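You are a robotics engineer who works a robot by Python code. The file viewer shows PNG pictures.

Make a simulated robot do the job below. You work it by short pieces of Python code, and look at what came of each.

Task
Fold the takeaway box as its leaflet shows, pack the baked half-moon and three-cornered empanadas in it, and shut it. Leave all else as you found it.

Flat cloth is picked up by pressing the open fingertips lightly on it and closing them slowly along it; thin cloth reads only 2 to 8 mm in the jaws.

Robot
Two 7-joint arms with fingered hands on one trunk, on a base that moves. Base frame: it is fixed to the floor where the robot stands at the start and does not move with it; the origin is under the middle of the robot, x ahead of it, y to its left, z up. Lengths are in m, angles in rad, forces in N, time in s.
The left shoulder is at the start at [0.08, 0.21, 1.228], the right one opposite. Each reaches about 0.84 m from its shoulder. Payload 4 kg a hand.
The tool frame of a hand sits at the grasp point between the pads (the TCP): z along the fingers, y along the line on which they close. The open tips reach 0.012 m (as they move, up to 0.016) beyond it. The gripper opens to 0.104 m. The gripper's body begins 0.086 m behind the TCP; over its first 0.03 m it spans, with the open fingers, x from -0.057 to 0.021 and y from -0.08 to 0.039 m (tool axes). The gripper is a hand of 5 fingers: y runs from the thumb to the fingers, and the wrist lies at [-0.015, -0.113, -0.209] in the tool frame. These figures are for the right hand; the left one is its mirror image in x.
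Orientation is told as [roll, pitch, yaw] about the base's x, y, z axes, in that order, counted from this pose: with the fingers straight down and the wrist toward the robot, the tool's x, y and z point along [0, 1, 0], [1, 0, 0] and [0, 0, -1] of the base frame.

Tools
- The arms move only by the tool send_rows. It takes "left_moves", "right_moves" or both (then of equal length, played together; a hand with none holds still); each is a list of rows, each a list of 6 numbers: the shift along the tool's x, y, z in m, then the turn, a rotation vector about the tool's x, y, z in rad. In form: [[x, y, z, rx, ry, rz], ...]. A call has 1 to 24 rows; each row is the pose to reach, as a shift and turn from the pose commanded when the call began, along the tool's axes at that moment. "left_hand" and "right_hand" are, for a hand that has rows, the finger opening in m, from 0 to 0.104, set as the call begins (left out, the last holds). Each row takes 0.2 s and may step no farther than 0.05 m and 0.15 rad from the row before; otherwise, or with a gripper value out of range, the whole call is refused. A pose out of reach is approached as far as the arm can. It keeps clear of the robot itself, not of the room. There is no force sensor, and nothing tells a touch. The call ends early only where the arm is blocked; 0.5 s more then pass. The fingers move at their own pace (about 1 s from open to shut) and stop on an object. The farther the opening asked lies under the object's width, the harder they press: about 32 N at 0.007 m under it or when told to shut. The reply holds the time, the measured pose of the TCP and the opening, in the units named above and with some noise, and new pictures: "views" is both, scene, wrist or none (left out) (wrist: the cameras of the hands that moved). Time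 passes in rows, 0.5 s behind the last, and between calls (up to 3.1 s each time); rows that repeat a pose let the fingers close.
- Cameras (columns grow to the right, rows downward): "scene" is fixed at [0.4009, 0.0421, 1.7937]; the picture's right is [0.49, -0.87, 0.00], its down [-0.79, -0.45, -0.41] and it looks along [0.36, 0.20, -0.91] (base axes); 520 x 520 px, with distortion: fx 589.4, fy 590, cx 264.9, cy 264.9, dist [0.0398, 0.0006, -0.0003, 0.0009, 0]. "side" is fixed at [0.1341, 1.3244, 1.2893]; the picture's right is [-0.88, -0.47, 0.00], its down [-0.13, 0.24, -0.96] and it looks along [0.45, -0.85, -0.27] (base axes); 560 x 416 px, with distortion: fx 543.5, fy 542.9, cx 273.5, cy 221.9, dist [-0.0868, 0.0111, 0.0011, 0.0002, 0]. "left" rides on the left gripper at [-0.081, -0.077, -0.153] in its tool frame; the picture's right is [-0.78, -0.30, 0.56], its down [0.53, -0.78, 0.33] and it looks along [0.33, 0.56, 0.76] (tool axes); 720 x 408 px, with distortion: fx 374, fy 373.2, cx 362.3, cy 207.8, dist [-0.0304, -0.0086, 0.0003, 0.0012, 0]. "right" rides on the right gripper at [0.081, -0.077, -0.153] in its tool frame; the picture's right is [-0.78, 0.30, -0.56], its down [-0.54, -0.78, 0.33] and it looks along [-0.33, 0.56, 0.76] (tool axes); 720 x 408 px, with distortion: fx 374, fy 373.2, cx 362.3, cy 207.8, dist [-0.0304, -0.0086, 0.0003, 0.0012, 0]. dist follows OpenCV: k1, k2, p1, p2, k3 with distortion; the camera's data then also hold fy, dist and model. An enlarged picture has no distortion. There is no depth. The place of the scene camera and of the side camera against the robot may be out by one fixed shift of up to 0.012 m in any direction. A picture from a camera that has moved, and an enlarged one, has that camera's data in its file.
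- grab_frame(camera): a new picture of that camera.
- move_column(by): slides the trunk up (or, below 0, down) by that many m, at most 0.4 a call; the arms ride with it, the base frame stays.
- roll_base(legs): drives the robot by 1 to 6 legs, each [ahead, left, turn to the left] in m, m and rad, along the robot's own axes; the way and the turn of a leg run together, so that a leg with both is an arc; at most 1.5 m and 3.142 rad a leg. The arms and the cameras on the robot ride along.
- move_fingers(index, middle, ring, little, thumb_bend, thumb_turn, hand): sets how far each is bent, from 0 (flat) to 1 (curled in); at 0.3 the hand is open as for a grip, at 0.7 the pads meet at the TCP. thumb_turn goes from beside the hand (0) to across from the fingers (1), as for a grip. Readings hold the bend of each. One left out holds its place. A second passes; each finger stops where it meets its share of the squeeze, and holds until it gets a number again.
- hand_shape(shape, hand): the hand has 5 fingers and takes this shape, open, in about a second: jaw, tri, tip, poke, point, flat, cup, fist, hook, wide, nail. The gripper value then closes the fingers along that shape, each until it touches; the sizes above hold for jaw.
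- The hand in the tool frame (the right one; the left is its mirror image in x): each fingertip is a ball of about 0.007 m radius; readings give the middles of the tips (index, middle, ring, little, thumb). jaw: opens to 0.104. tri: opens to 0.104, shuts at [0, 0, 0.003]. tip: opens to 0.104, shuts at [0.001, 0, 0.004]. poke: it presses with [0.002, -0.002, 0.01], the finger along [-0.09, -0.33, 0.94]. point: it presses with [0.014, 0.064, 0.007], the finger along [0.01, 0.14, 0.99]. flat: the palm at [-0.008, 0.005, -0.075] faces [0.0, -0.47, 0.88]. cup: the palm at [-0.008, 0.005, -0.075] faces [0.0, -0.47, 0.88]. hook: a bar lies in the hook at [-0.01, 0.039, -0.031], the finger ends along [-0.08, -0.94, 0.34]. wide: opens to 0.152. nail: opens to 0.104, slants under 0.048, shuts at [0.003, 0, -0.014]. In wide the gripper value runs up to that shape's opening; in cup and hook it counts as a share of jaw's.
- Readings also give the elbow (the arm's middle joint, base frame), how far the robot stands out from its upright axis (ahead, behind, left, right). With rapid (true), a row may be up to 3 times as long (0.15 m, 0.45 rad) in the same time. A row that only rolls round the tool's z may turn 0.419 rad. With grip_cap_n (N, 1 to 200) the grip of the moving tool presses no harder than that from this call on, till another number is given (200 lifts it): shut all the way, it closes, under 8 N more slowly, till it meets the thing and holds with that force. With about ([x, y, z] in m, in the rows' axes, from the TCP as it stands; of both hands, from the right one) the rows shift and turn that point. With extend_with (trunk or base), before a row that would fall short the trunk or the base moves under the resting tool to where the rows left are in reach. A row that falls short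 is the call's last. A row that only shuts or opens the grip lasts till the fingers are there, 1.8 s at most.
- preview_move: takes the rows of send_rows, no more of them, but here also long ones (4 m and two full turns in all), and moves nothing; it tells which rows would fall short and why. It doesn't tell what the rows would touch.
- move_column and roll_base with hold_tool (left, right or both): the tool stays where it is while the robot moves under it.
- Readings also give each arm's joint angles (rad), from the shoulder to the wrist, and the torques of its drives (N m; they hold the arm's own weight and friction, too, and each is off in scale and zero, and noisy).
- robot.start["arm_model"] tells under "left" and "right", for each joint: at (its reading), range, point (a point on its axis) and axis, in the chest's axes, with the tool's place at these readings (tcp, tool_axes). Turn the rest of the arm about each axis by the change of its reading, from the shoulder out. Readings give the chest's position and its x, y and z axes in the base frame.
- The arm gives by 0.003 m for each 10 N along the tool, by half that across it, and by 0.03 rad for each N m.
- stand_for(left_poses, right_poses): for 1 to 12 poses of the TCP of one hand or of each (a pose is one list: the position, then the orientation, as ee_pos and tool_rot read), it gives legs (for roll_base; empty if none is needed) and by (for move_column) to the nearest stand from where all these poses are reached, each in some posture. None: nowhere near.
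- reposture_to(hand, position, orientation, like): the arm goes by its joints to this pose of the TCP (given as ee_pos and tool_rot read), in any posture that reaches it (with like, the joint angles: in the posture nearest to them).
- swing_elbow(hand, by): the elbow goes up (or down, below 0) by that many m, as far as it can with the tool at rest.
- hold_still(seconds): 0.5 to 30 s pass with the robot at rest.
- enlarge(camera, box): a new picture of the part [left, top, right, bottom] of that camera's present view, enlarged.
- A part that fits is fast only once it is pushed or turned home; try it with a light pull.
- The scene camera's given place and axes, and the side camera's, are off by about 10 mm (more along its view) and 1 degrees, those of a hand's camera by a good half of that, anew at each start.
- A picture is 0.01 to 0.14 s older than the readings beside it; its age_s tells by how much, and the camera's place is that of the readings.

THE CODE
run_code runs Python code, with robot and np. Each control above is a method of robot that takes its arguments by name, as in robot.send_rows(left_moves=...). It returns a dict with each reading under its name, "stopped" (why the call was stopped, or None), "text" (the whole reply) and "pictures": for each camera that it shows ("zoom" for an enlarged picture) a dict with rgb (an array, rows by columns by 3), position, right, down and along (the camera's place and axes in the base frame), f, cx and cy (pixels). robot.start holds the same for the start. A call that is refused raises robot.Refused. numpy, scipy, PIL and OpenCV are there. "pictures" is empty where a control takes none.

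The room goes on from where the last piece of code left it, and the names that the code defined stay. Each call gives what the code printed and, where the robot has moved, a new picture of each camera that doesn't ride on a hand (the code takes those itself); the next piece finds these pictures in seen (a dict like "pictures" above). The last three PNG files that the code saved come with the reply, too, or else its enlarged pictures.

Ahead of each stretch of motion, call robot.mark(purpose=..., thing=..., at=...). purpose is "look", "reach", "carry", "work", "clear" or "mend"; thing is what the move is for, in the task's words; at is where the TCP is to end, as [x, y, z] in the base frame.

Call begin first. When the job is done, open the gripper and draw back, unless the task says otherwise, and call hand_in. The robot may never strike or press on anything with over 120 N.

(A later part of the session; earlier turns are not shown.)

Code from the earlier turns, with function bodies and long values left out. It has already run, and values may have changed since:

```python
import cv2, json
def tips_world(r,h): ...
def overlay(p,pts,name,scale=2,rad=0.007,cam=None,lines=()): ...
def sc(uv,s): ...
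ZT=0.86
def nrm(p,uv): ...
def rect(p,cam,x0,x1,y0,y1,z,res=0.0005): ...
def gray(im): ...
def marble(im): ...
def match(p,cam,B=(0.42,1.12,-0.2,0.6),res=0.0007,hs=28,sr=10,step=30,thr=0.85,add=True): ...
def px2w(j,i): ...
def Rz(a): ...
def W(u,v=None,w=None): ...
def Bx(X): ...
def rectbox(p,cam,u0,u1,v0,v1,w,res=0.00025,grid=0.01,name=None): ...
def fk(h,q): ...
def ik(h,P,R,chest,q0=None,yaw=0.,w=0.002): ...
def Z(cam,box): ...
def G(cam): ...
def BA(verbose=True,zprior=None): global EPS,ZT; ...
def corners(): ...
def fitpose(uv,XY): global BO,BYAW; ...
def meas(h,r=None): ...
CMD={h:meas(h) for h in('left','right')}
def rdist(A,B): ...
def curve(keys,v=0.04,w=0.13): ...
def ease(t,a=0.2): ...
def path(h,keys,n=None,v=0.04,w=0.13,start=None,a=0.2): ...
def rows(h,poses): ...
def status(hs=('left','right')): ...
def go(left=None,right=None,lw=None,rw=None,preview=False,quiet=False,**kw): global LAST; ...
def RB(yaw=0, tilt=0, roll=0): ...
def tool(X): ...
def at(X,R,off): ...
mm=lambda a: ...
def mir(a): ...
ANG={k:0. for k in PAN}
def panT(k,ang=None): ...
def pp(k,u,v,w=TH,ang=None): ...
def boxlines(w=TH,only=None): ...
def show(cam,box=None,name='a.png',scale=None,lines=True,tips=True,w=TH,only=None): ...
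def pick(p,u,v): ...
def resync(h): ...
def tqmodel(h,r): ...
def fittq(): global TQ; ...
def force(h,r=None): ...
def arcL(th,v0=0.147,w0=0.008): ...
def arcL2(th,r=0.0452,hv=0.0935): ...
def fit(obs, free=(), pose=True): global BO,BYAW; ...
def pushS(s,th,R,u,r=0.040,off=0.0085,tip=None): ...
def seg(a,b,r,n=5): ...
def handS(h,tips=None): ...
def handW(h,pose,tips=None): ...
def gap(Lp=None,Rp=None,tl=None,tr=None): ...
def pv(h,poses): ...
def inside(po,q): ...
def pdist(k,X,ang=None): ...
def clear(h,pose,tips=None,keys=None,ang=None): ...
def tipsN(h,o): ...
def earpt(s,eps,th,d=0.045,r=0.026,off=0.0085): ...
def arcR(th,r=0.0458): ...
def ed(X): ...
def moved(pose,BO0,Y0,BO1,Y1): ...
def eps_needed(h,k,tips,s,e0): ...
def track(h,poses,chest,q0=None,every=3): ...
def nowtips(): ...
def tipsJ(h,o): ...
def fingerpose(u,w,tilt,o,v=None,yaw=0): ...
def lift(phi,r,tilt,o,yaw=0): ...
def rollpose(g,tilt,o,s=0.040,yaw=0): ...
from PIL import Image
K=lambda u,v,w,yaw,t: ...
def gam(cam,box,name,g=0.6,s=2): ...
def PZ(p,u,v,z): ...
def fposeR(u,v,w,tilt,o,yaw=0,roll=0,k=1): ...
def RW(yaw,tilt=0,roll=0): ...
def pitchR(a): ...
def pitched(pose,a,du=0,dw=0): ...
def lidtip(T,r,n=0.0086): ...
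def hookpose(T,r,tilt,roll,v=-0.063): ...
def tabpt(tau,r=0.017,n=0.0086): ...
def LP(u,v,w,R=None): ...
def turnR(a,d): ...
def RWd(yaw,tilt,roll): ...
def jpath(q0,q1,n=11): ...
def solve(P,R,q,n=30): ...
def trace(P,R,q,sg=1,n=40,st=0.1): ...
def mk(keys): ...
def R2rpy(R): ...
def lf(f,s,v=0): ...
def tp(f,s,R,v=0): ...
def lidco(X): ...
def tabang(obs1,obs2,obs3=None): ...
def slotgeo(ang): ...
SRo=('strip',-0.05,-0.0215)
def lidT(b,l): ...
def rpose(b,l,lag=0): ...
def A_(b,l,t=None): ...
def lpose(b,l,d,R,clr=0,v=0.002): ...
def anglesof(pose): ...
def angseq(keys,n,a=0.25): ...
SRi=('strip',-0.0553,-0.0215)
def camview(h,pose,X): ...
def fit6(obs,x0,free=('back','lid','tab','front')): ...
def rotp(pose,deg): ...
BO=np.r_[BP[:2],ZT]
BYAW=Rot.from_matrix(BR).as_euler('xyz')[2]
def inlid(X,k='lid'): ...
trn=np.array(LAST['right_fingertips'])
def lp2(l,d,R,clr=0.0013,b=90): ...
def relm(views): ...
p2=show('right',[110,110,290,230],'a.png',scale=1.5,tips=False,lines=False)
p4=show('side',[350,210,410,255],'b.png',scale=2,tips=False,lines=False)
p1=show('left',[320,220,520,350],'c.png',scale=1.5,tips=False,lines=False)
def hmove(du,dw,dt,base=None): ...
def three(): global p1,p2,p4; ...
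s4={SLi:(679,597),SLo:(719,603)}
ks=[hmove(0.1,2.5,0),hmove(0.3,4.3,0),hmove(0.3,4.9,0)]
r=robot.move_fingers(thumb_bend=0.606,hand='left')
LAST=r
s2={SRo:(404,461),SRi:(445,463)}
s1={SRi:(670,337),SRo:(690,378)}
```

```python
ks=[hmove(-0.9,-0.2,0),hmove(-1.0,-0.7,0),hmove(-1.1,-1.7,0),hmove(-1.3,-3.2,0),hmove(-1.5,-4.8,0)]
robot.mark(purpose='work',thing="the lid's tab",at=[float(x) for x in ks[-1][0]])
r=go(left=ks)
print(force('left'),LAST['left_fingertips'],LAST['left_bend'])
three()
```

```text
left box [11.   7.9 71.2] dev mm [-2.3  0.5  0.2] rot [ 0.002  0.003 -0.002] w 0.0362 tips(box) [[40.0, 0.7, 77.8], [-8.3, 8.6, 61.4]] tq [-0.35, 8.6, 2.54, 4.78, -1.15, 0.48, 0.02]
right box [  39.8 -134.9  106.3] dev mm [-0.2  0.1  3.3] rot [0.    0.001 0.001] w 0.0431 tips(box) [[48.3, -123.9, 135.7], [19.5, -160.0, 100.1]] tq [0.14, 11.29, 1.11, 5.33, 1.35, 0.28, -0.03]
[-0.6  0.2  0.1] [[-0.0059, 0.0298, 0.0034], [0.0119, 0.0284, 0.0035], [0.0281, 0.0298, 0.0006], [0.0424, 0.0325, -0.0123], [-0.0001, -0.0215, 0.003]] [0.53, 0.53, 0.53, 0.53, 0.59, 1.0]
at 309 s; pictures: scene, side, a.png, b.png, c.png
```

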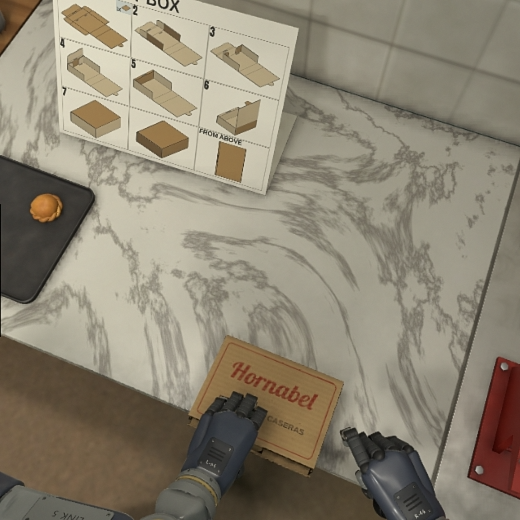

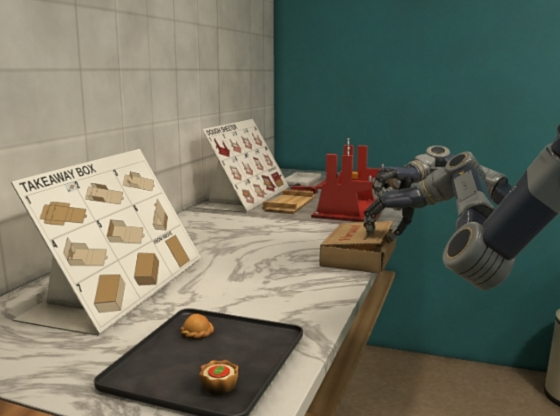

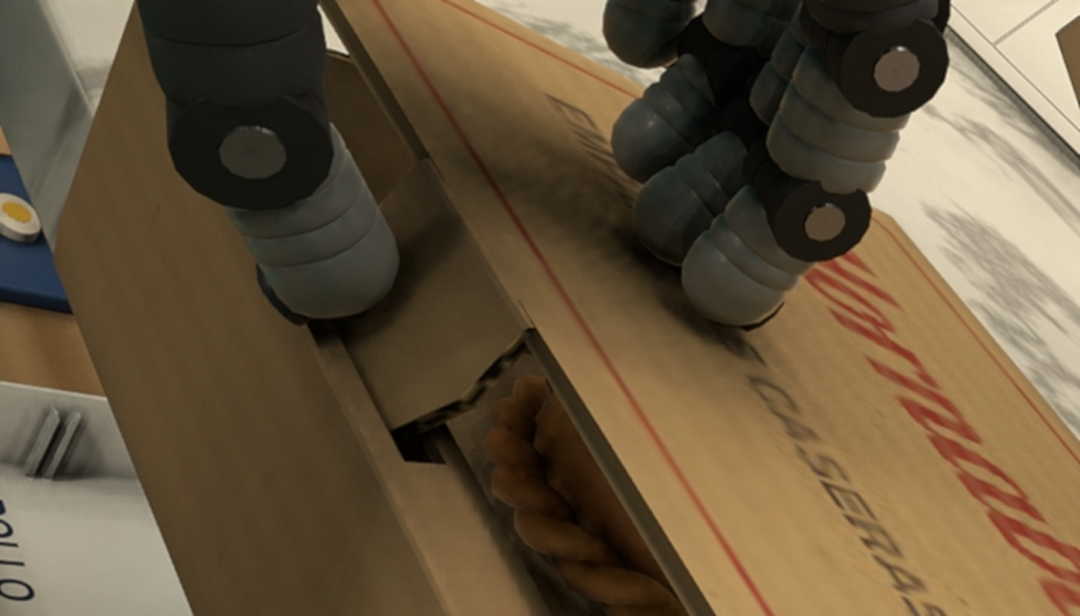

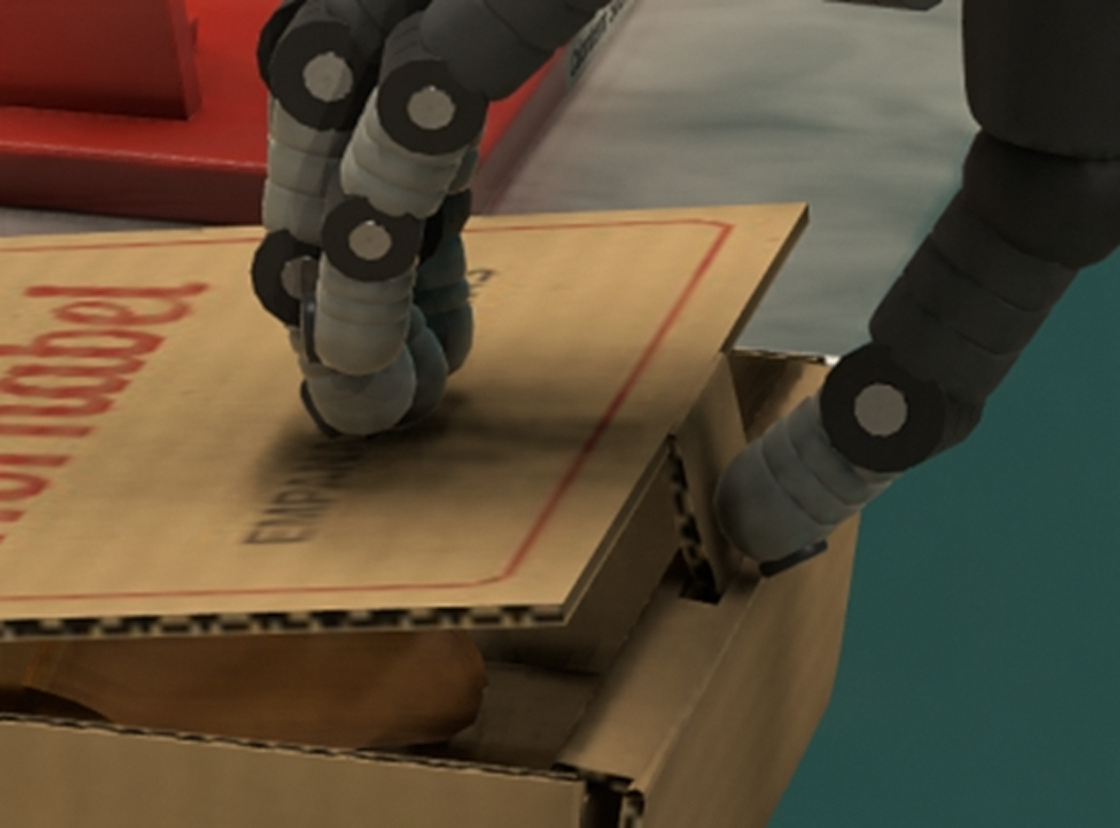

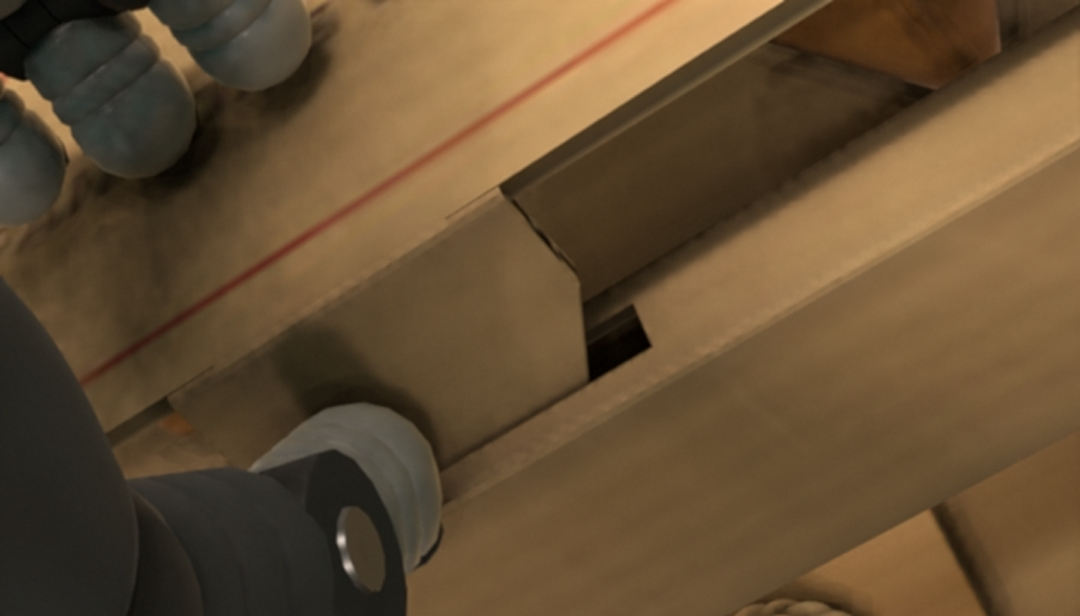

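```python
goal=hmove(-1.0,-19.0,0)
robot.mark(purpose='work',thing="the box's lid",at=[float(x) for x in goal[0]])
r=robot.move_fingers(thumb_bend=0.53,hand='left'); LAST=r
r=go(left=path('left',[goal],n=8,a=0.25))
print(force('left'),LAST['left_fingertips'],LAST['left_bend'])
p2=show('right',[70,90,370,290],'a.png',scale=1.5,tips=False,lines=False)
p4=show('side',[310,200,410,280],'b.png',scale=2,tips=False,lines=False)
p1=show('left',[300,200,560,370],'c.png',scale=1.5,tips=False,lines=False)
```

```text
left box [11.5  6.8 56. ] dev mm [-0.7 -0.4  4. ] rot [ 0.004 -0.005 -0.005] w 0.0453 tips(box) [[40.4, -0.6, 62.9], [-15.6, 8.5, 43.1]] tq [0.48, 5.87, 1.96, 2.46, 0.34, -0.28, -0.03]
right box [  39.3 -135.   106.5] dev mm [-0.7 -0.1  3.5] rot [0.    0.001 0.001] w 0.0431 tips(box) [[47.8, -124.0, 135.9], [19.0, -160.1, 100.3]] tq [-0.02, 11.43, 0.99, 5.5, 1.33, 0.29, 0.01]
[-1.1 -0.8  7.9] [[-0.0059, 0.0298, 0.0034], [0.0113, 0.0285, 0.0027], [0.0281, 0.0298, 0.0006], [0.0424, 0.0325, -0.0123], [0.0006, -0.0299, 0.0032]] [0.53, 0.53, 0.53, 0.53, 0.52, 1.0]
at 312 s; pictures: scene, side, a.png, b.png, c.png
```

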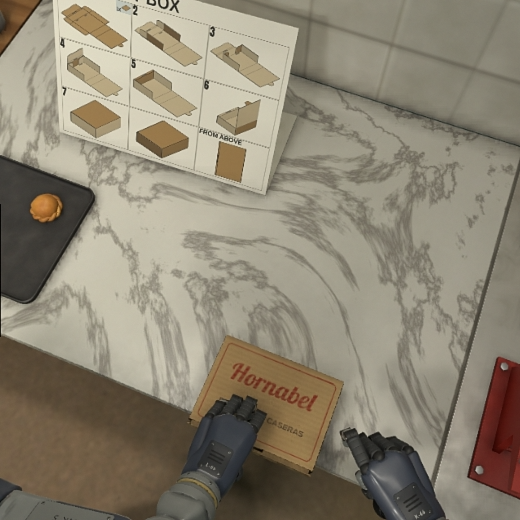

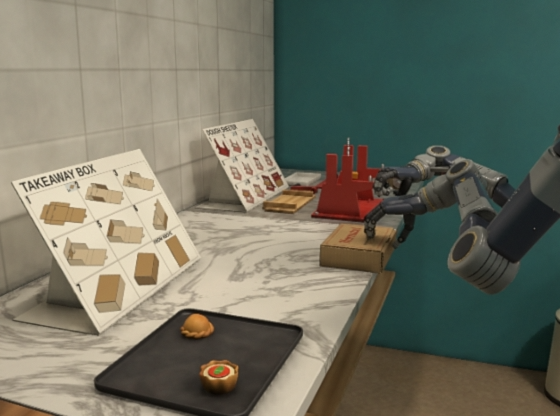

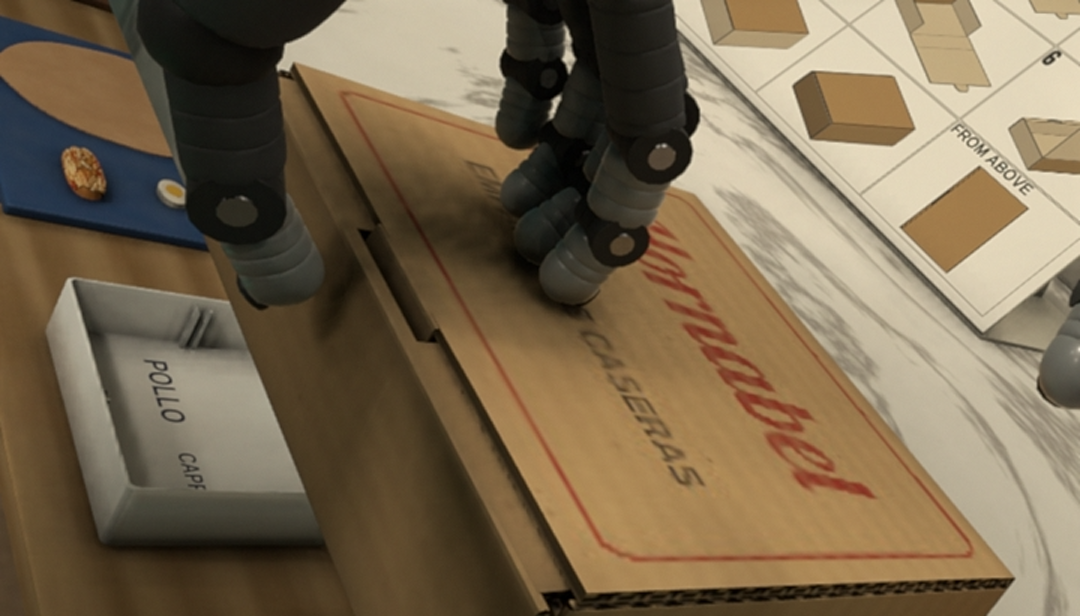

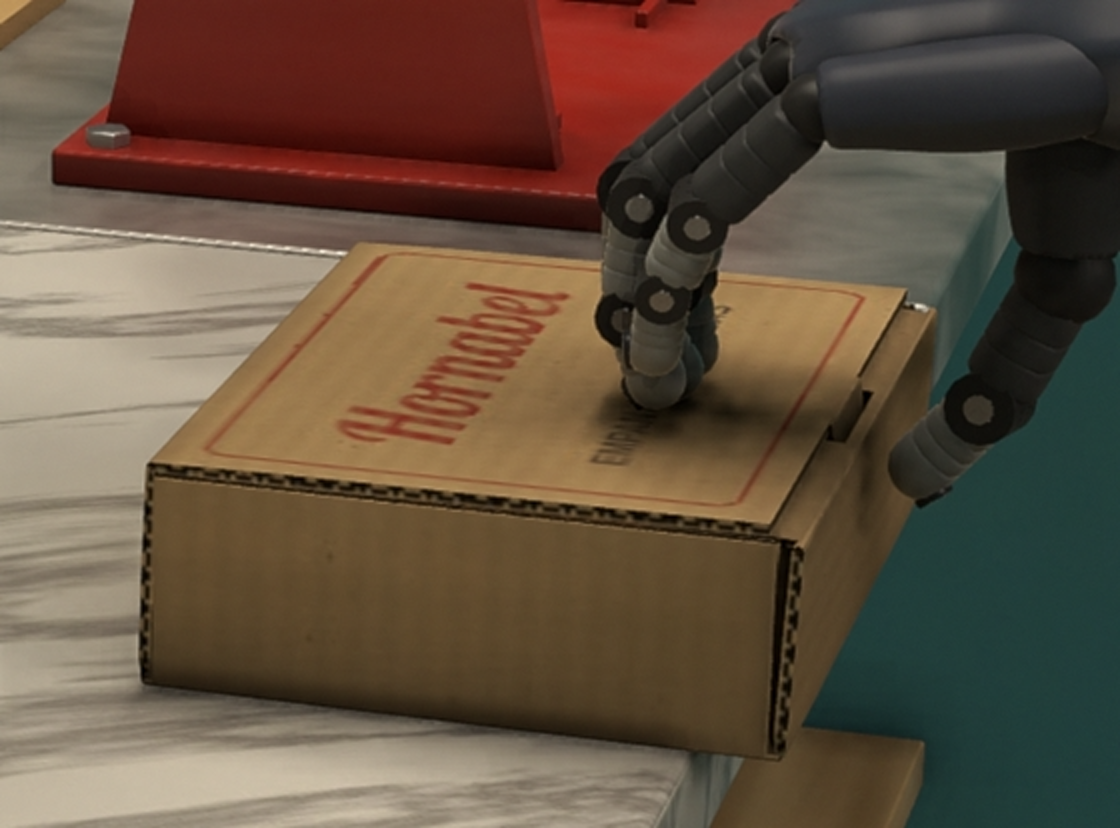

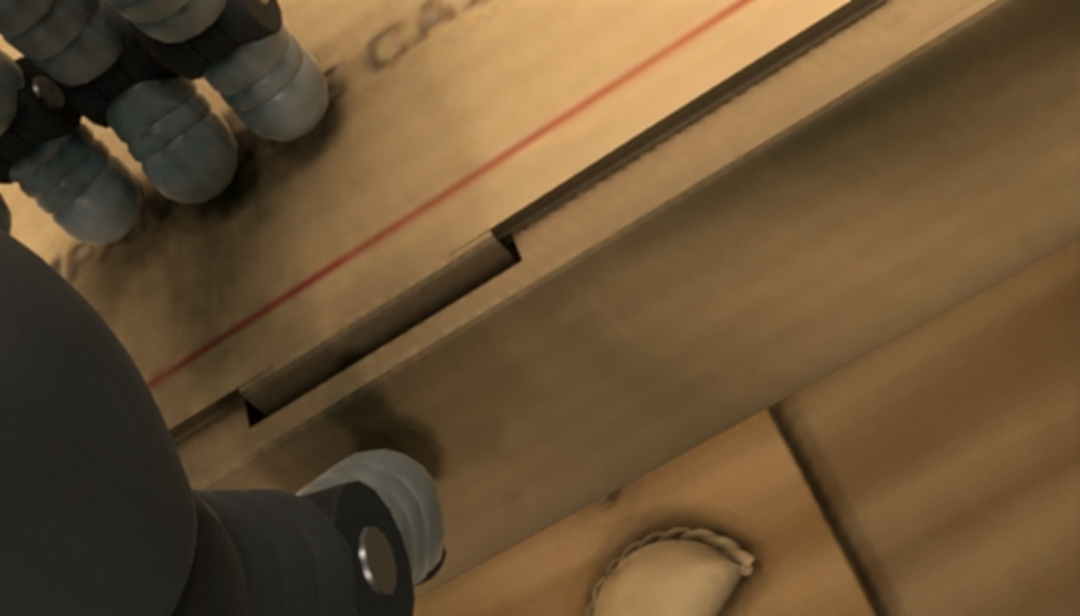

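```python
goal=hmove(0,9.0,4)
robot.mark(purpose='clear',thing="the box's lid",at=[float(x) for x in goal[0]])
r=go(left=path('left',[goal],n=4,a=0.25))
print(force('left'),LAST['left_fingertips'],LAST['left_bend'],LAST['left_joint angles'])
p2=show('right',[70,90,370,290],'a.png',scale=1.5,tips=False,lines=False)
p4=show('side',[310,200,410,280],'b.png',scale=2,tips=False,lines=False)
p1=show('left',[300,200,560,370],'c.png',scale=1.5,tips=False,lines=False)
```

```text
left box [11.3  7.9 60.2] dev mm [-1.5  0.6  1.2] rot [0.002 0.005 0.002] w 0.0453 tips(box) [[39.8, 0.8, 68.8], [-15.0, 9.5, 45.7]] tq [-0.43, 8.74, 2.8, 5.25, -1.63, 0.33, 0.02]
right box [  39.8 -134.9  106.4] dev mm [-0.2  0.1  3.4] rot [0.    0.001 0.001] w 0.0431 tips(box) [[48.3, -123.9, 135.8], [19.5, -160.0, 100.2]] tq [0.19, 10.8, 0.9, 5.36, 1.39, 0.3, -0.03]
[-0.2 -0.5 -1.7] [[-0.0059, 0.0298, 0.0034], [0.0116, 0.0292, 0.0041], [0.0281, 0.0298, 0.0006], [0.0424, 0.0325, -0.0123], [0.0006, -0.0299, 0.0032]] [0.53, 0.54, 0.53, 0.53, 0.52, 1.0] [-0.049, 0.614, -1.168, 1.555, -0.435, -1.489, 1.295]
at 313 s; pictures: scene, side, a.png, b.png, c.png
```

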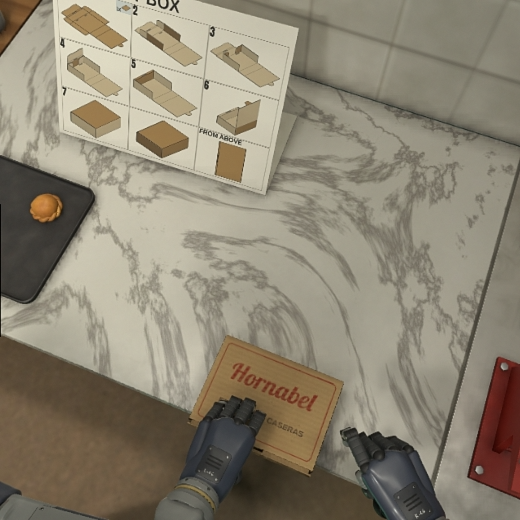

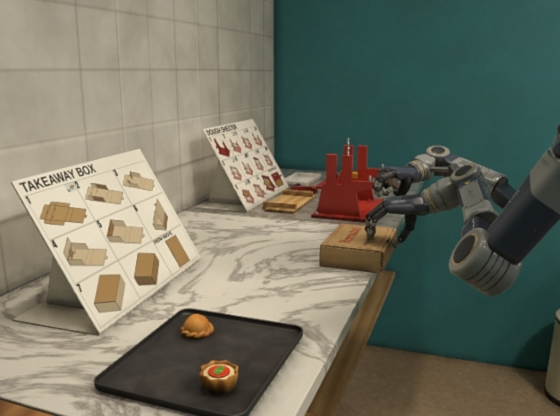

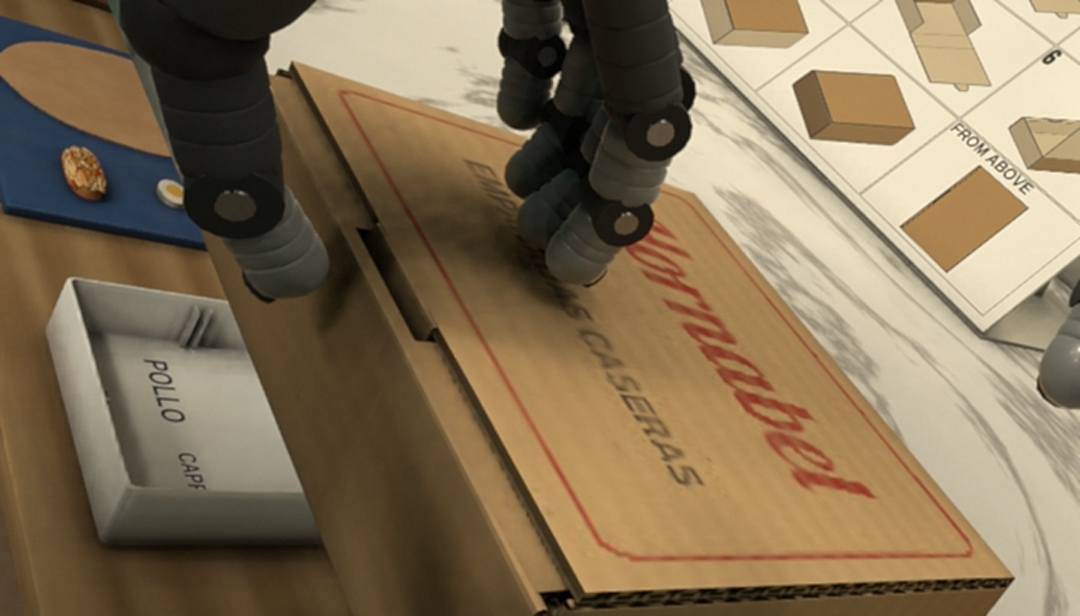

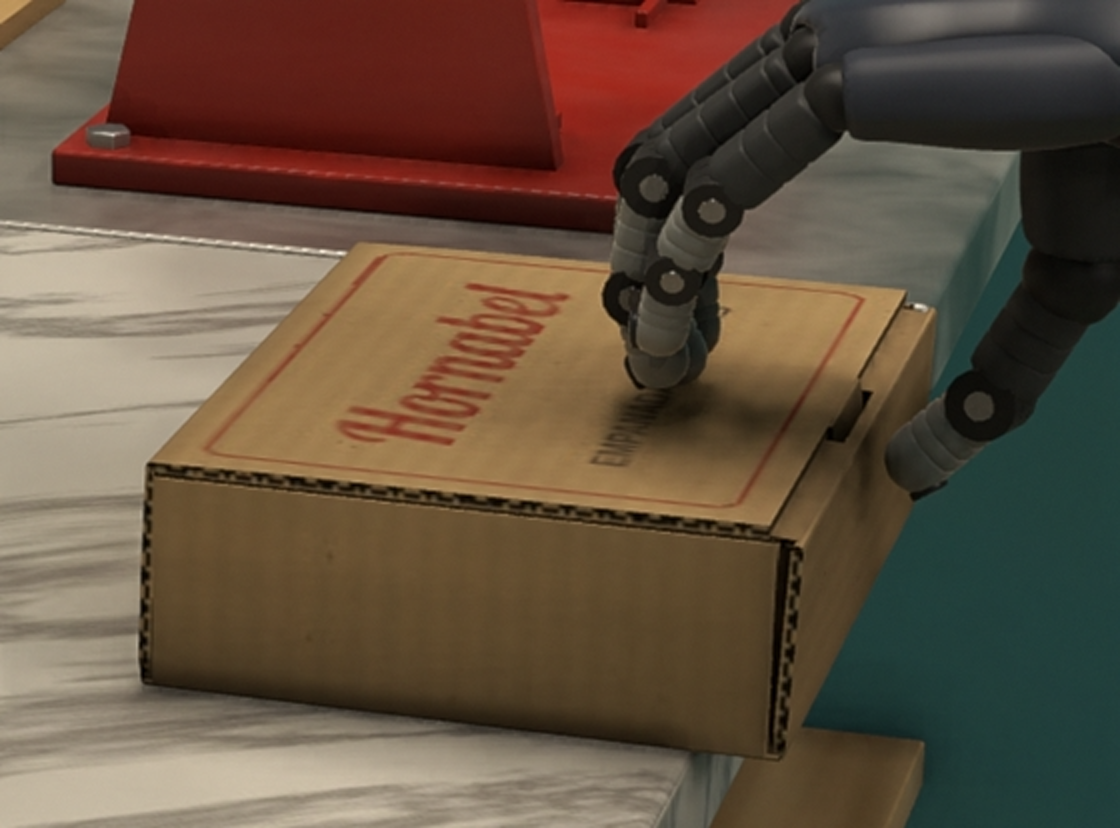

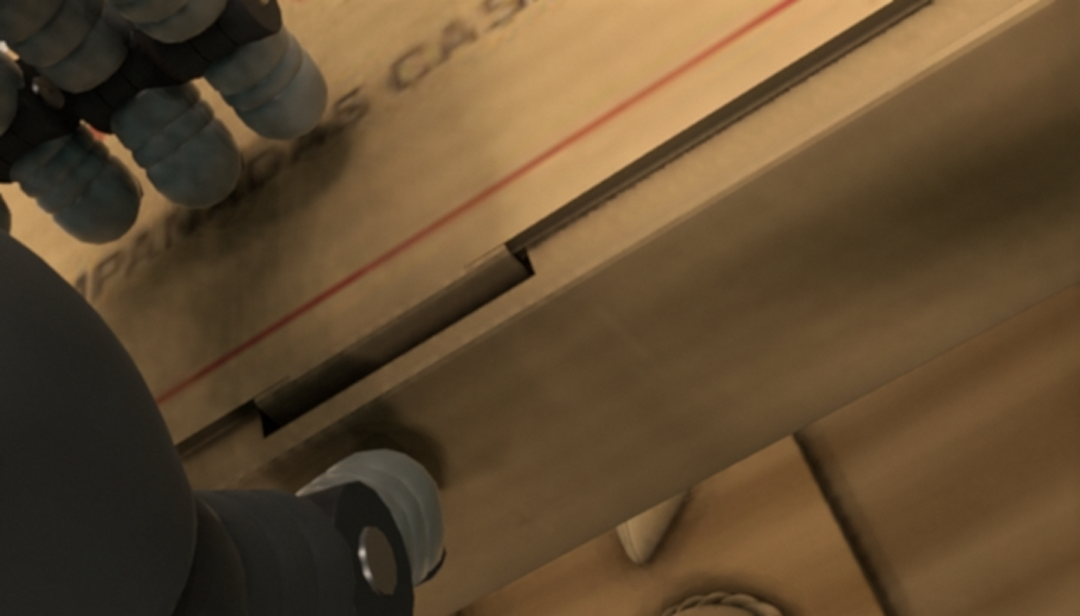

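```python
P0,R0l=CMD['left']; U=Rz(BYAW)@np.array([1,0,0.]); V=Rz(BYAW)@np.array([0,1,0.])
ks=[(P0+U*0.004-V*0.004+[0,0,-0.0012],R0l),(P0+U*0.064-V*0.004+[0,0,-0.0012],R0l)]
Lq=path('left',ks,n=11,v=0.01,a=0.3)
print(gap(Lq,tl=np.array(LAST['left_fingertips']),tr=trn))
pv('left',Lq)
robot.mark(purpose='mend',thing='takeaway box',at=[float(x) for x in ks[-1][0]])
r=go(left=Lq)
print(force('left'),LAST['left_fingertips'],LAST['left_joint angles'])
p4=show('side',[280,195,400,285],'b.png',scale=2,tips=False,lines=False)
p3=show('scene',[170,280,380,490],'a.png',scale=2,tips=False,lines=False)
p1=show('left',None,'c.png',scale=1.5,tips=False,lines=False)
```

```text
[99. 96. 95. 95. 95. 93. 92. 89. 84. 81. 80.]
left every row is in reach
left box [76.1  4.  57.5] dev mm [-0.8  0.9 -0.3] rot [0.003 0.006 0.002] w 0.0383 tips(box) [[104.6, -3.1, 66.1], [56.0, 3.7, 48.4]] tq [-0.11, 10.97, 3.25, 5.46, -1.65, 0.46, 0.0]
right box [  39.9 -135.   106.2] dev mm [-0.1 -0.   3.2] rot [0.    0.001 0.001] w 0.0431 tips(box) [[48.4, -124.0, 135.6], [19.6, -160.1, 100.0]] tq [0.27, 11.1, 1.14, 5.59, 1.37, 0.28, -0.05]
[-0.7 -0.4 -2.2] [[-0.0059, 0.0298, 0.0034], [0.0116, 0.0292, 0.0041], [0.0281, 0.0298, 0.0006], [0.0424, 0.0325, -0.0123], [-0.0011, -0.022, 0.0007]] [-0.056, 0.726, -1.101, 1.37, -0.34, -1.337, 1.279]
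at 316 s; pictures: scene, side, b.png, a.png, c.png
```

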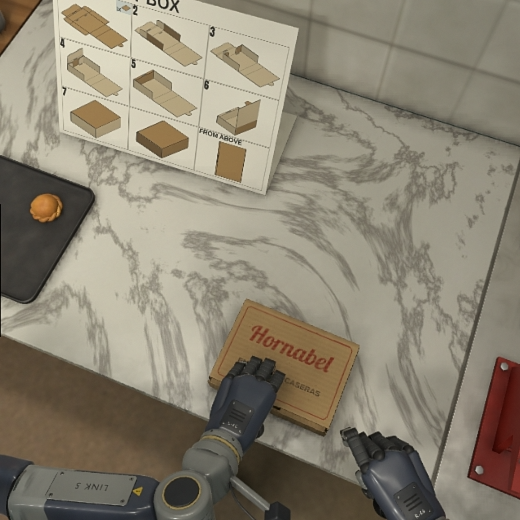

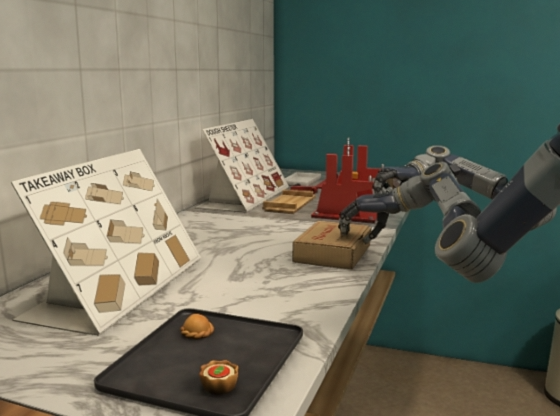

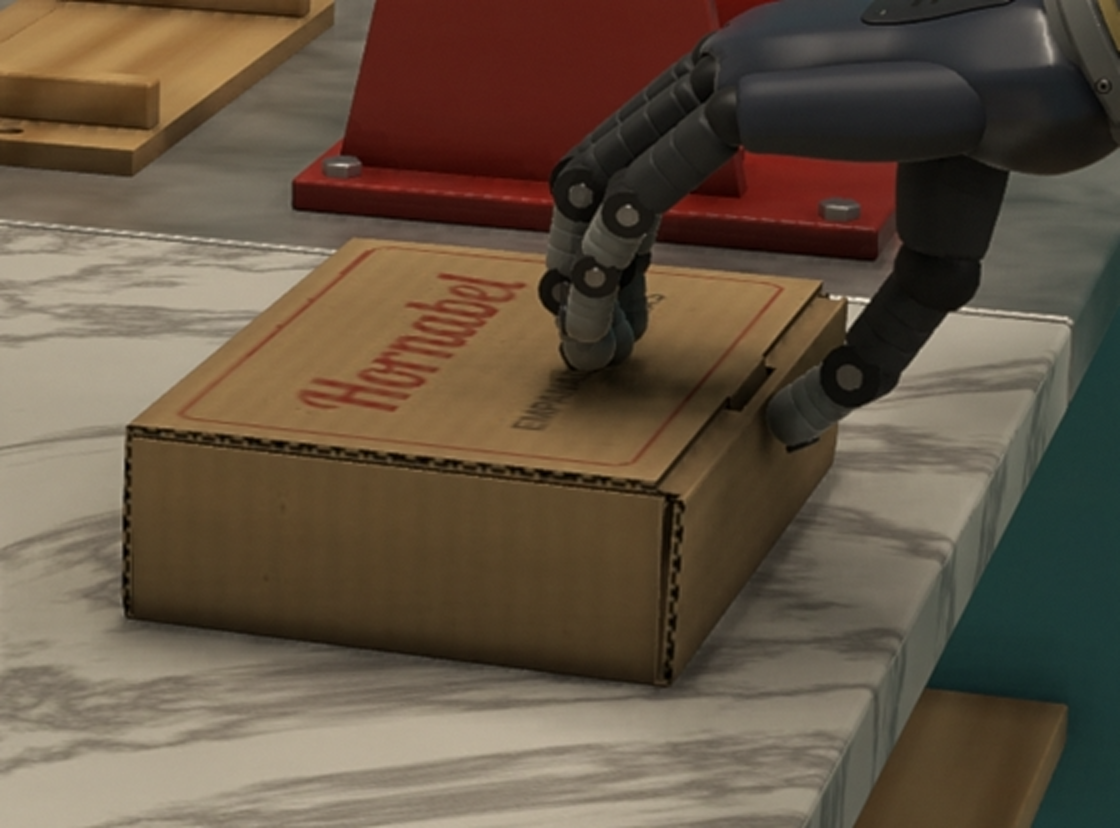

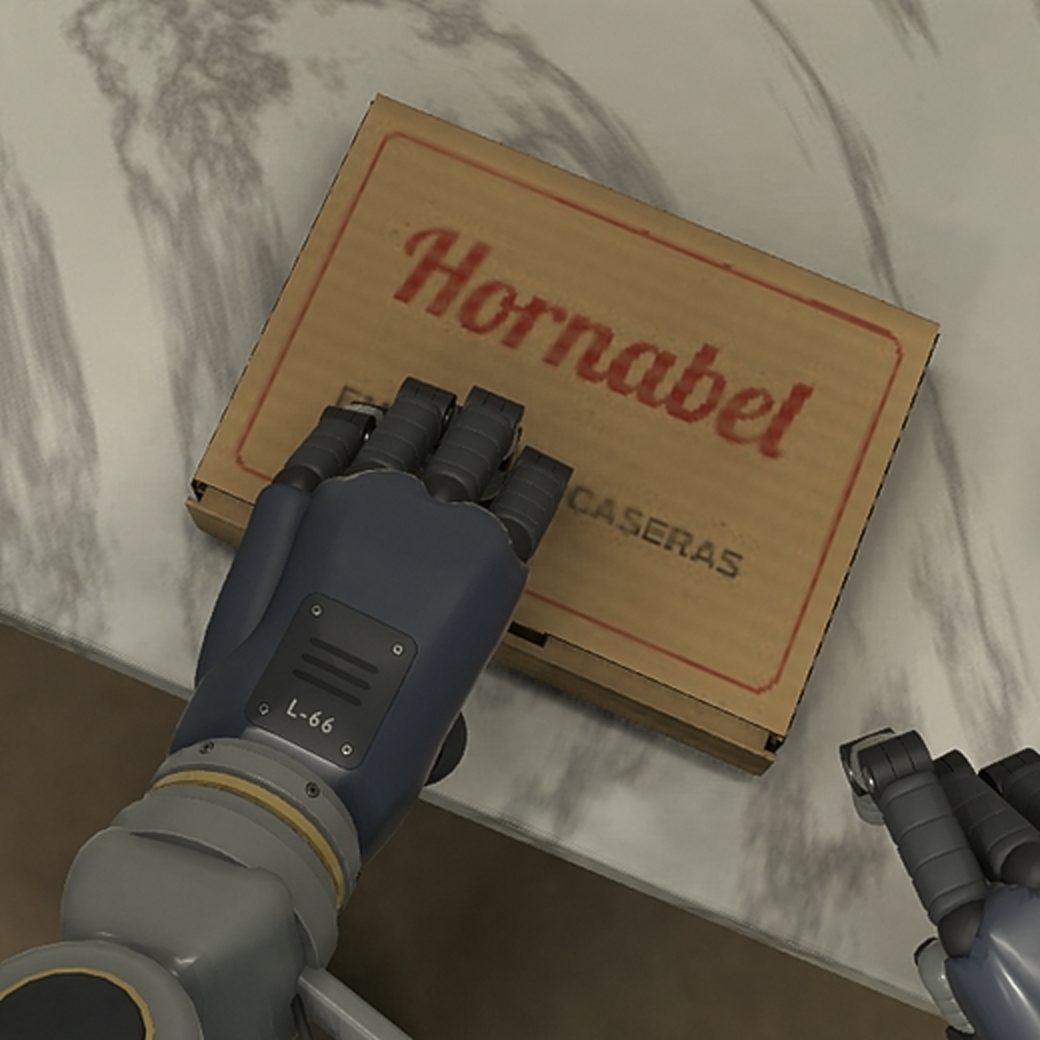

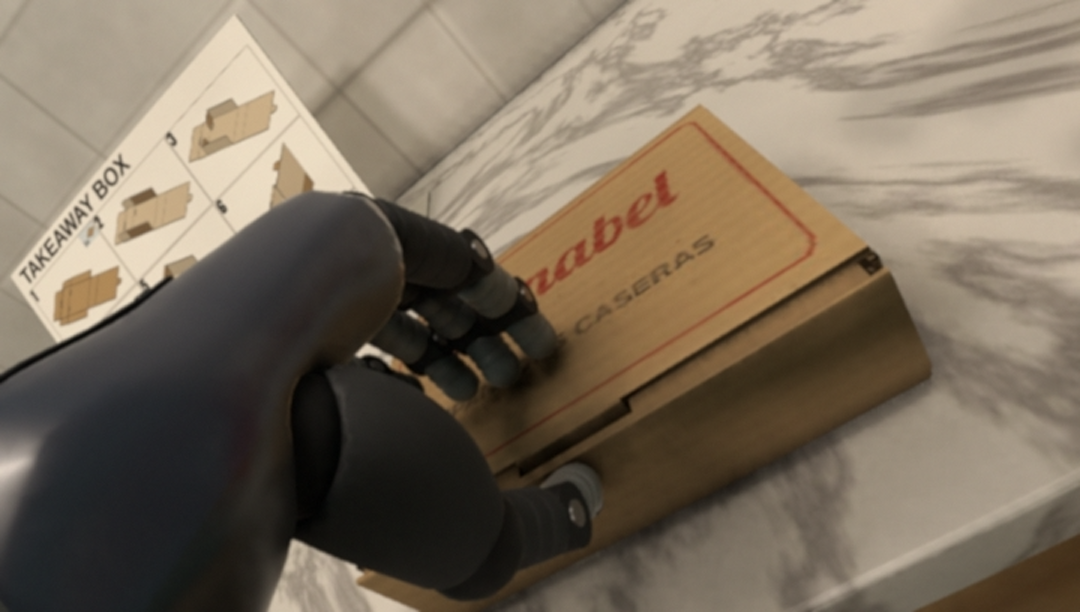

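```python
BO=BO+U*0.068; ANG.update(back=90,lid=90,tab=84)
P0,R0l=CMD['left']; Zu=np.array([0,0,1.])
Lr1=[(P0-U*0.004+Zu*0.001,R0l),(P0-U*0.013+Zu*0.005,R0l),(P0-U*0.024+Zu*0.016,R0l)]
Lend_=(P0-U*0.075+V*0.085+Zu*0.125,RB(-5,12,-3))
Lr2=path('left',[(P0-U*0.045+V*0.015+Zu*0.06,RB(-1,19,-2)),Lend_],n=7,a=0.2,start=Lr1[-1])
Rend_=(CMD['right'][0]-U*0.035+Zu*0.06,RB(45,30,4))
Rr2=path('right',[Rend_],n=7,a=0.25)
print(gap(Lr1+Lr2,[CMD['right']]*3+Rr2,tl=tipsJ('left',0.08),tr=trn),[min(clear('left',p,tipsJ('left',0.08),['lid','front','strip']).values()) for p in Lr1+Lr2])
X,r_=handW('right',Rend_,trn); print(X[X[:,1].argmin()].round(3))
r=go(left=Lr1+Lr2,right=[CMD['right']]*3+Rr2,preview=True)
```

```text
[ 83.  90.  94.  95. 101. 111. 125. 145. 166. 175.] [10.8, 14.8, 25.8, 34.1, 54.8, 74.0, 91.9, 108.6, 122.8, 127.6]
[ 0.417 -0.229  1.135]
10 rows: every row is in reach
left fingertips at the last pose, as now bent (base frame): [[0.497, 0.177, 1.037], [0.495, 0.194, 1.035], [0.495, 0.211, 1.038], [0.494, 0.226, 1.049], [0.444, 0.18, 1.028]]
right fingertips at the last pose, as now bent (base frame): [[0.51, -0.026, 1.042], [0.493, -0.069, 1.054], [0.502, -0.083, 1.058], [0.509, -0.093, 1.063], [0.479, -0.066, 1.014]]
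at 316 s; pictures: scene, side
```

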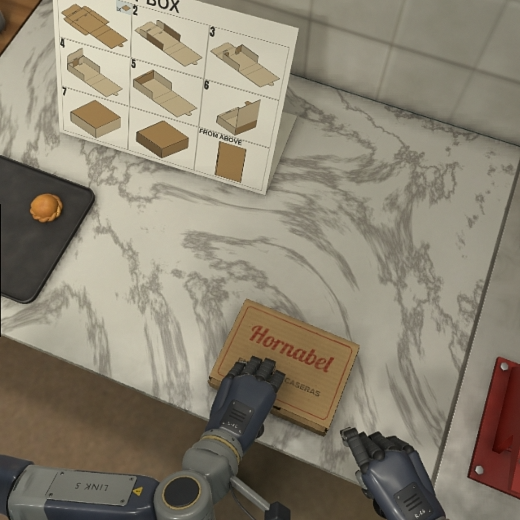

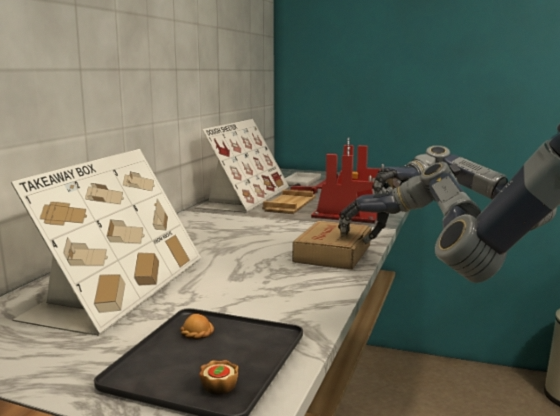

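```python
Lr=path('left',[(P0-U*0.014+Zu*0.010,R0l),(P0-U*0.045+V*0.015+Zu*0.06,RB(-1,19,-2)),Lend_],n=10,v=0.02,a=0.3)
Rr=path('right',[Rend_],n=10,a=0.3)
robot.mark(purpose='clear',thing='takeaway box',at=[float(x) for x in Lend_[0]])
r=go(left=Lr,right=Rr,lw=0.085,rw=0.085)
print(LAST['left_width'],LAST['right_width'],LAST['left_joint angles'],LAST['right_joint angles'])
p3=show('scene',None,'a.png',scale=2,tips=False,lines=False)
p4=show('side',[280,205,385,284],'b.png',scale=2,tips=False,lines=False)
p2=show('right',None,'c.png',scale=1.5,tips=False,lines=False)
```

```text
left box [-66.4  89.  183.4] dev mm [-0.2  0.9  0.6] rot [0.006 0.007 0.006] w 0.0856 tips(box) [[-18.2, 78.9, 188.5], [-114.4, 92.9, 170.6]] tq [-0.51, 9.66, 2.86, 3.12, -1.15, 0.7, 0.02]
right box [ -65.1 -135.4  167.3] dev mm [-2.  -0.7  4.3] rot [ 0.003  0.003 -0.001] w 0.0861 tips(box) [[-33.4, -103.4, 188.5], [-95.6, -164.4, 139.6]] tq [-0.38, 9.86, 0.93, 4.71, 1.14, 0.69, -0.03]
0.0856 0.0861 [0.11, 0.798, -0.923, 1.929, 0.01, -1.831, 0.911] [0.595, 0.555, -0.162, 1.588, 1.239, -1.63, -0.911]
at 318 s; pictures: scene, side, a.png, b.png, c.png
```

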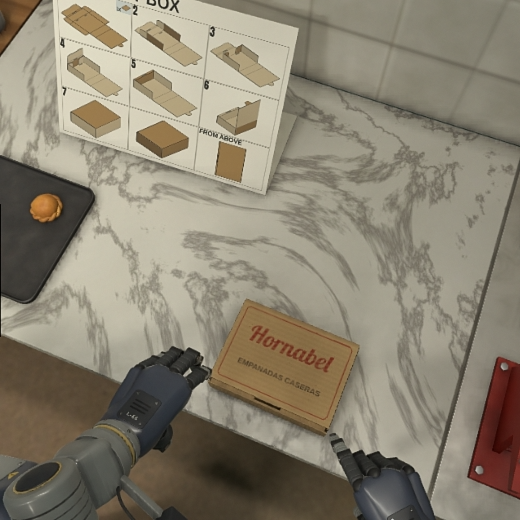

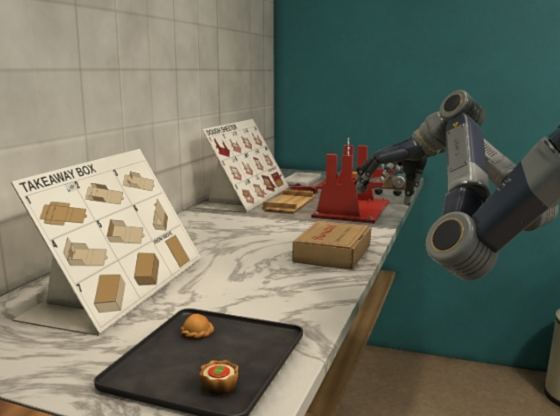

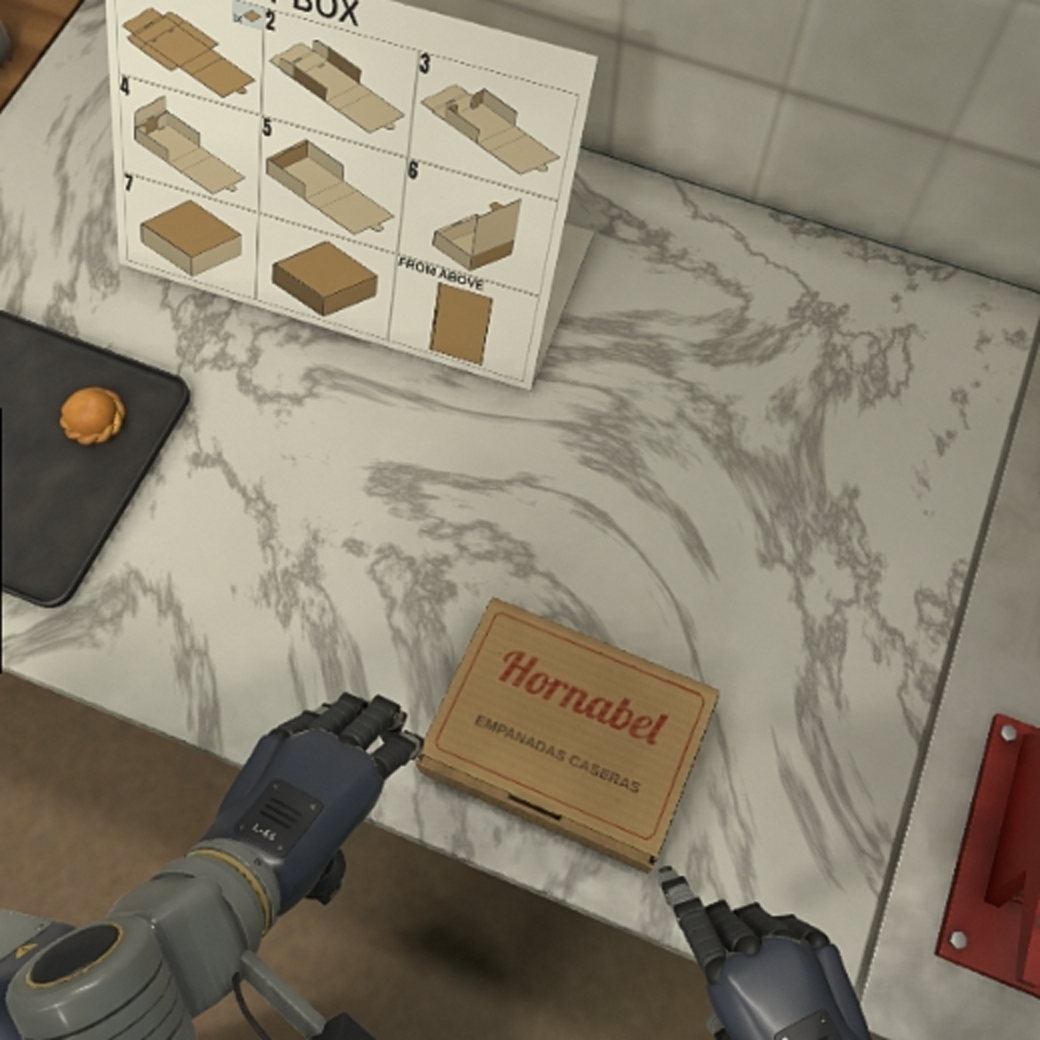

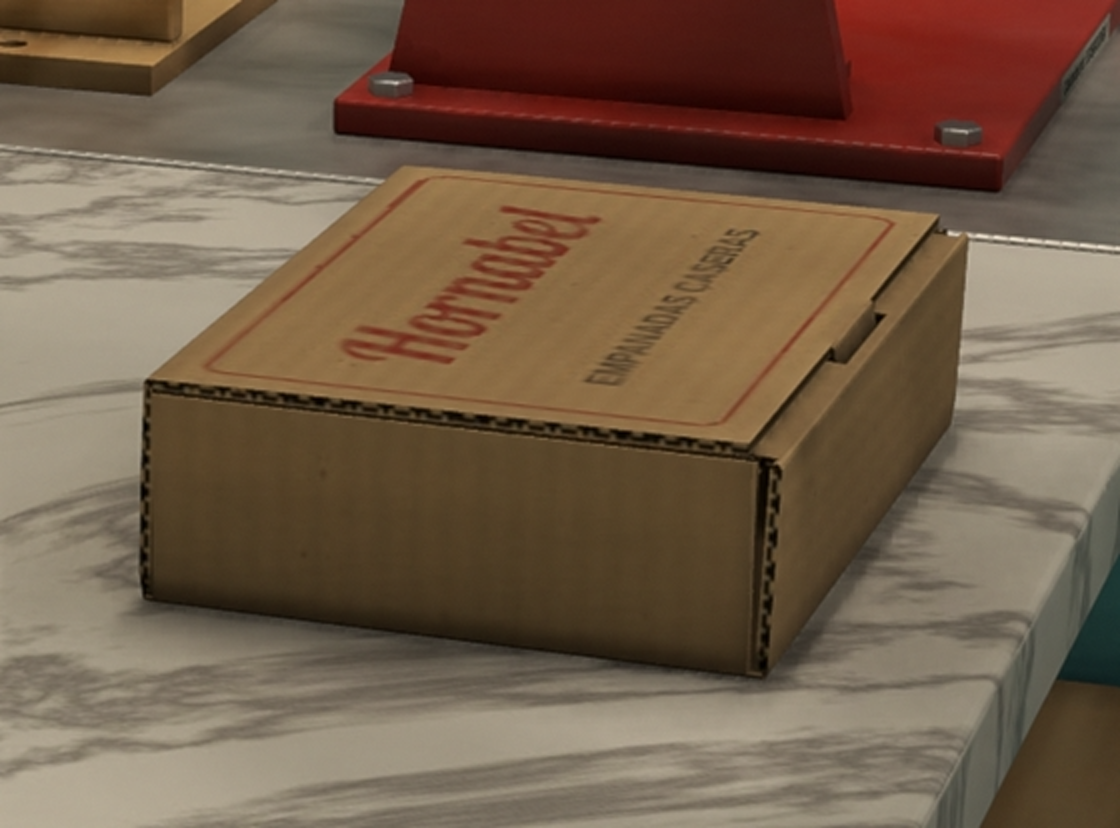

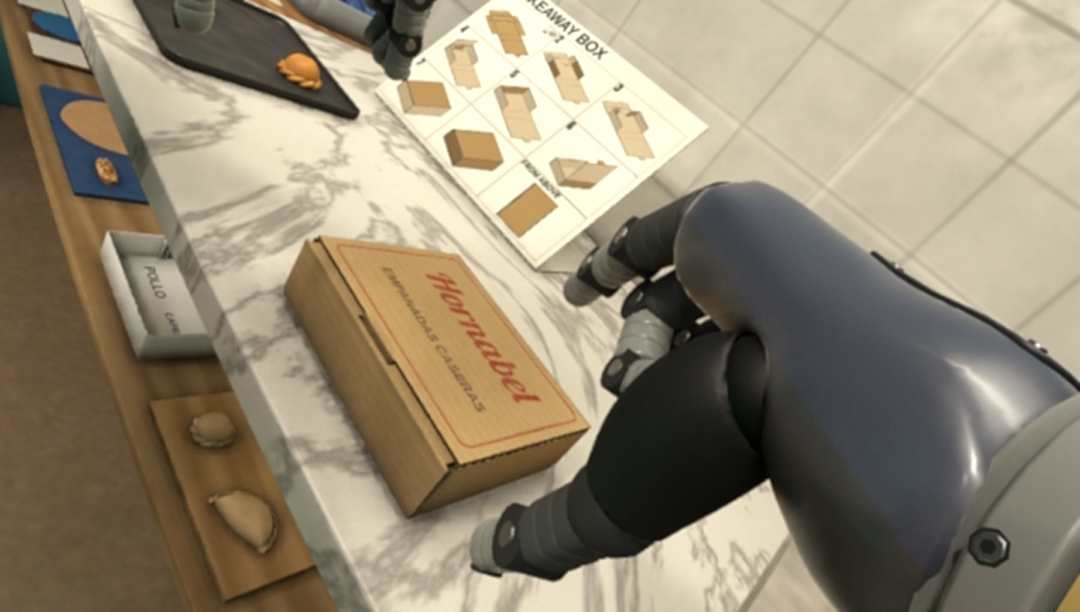

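```python
a0=Z('side',[280,205,385,284])['rgb'].astype(np.float32).mean(2)
r=robot.hold_still(seconds=5); LAST=r
q=show('side',[280,205,385,284],'b.png',scale=2,tips=False,lines=False); a1=q['rgb'].astype(np.float32).mean(2)
for nm_,(y0,y1,x0,x1) in dict(lid_front=(150,240,340,460),box=(180,340,60,400)).items():
    print(nm_,np.round(cv2.phaseCorrelate(a0[y0:y1,x0:x1],a1[y0:y1,x0:x1])[0],2))
s0=robot.start['pictures']; 
A=np.asarray(s0['side']['rgb']).astype('uint8'); B2=np.asarray(G('side')['rgb']).astype('uint8')
Image.fromarray(np.hstack([A,B2])).resize((1680,624)).save('a.png')
A=np.asarray(s0['scene']['rgb']).astype('uint8'); B2=np.asarray(G('scene')['rgb']).astype('uint8')
Image.fromarray(np.hstack([A,B2])).resize((1560,780)).save('c.png')
```

```text
lid_front [ 0.03 -0.01]
box [-0.01  0.01]
at 323 s; pictures: scene, side, b.png, a.png, c.png
```

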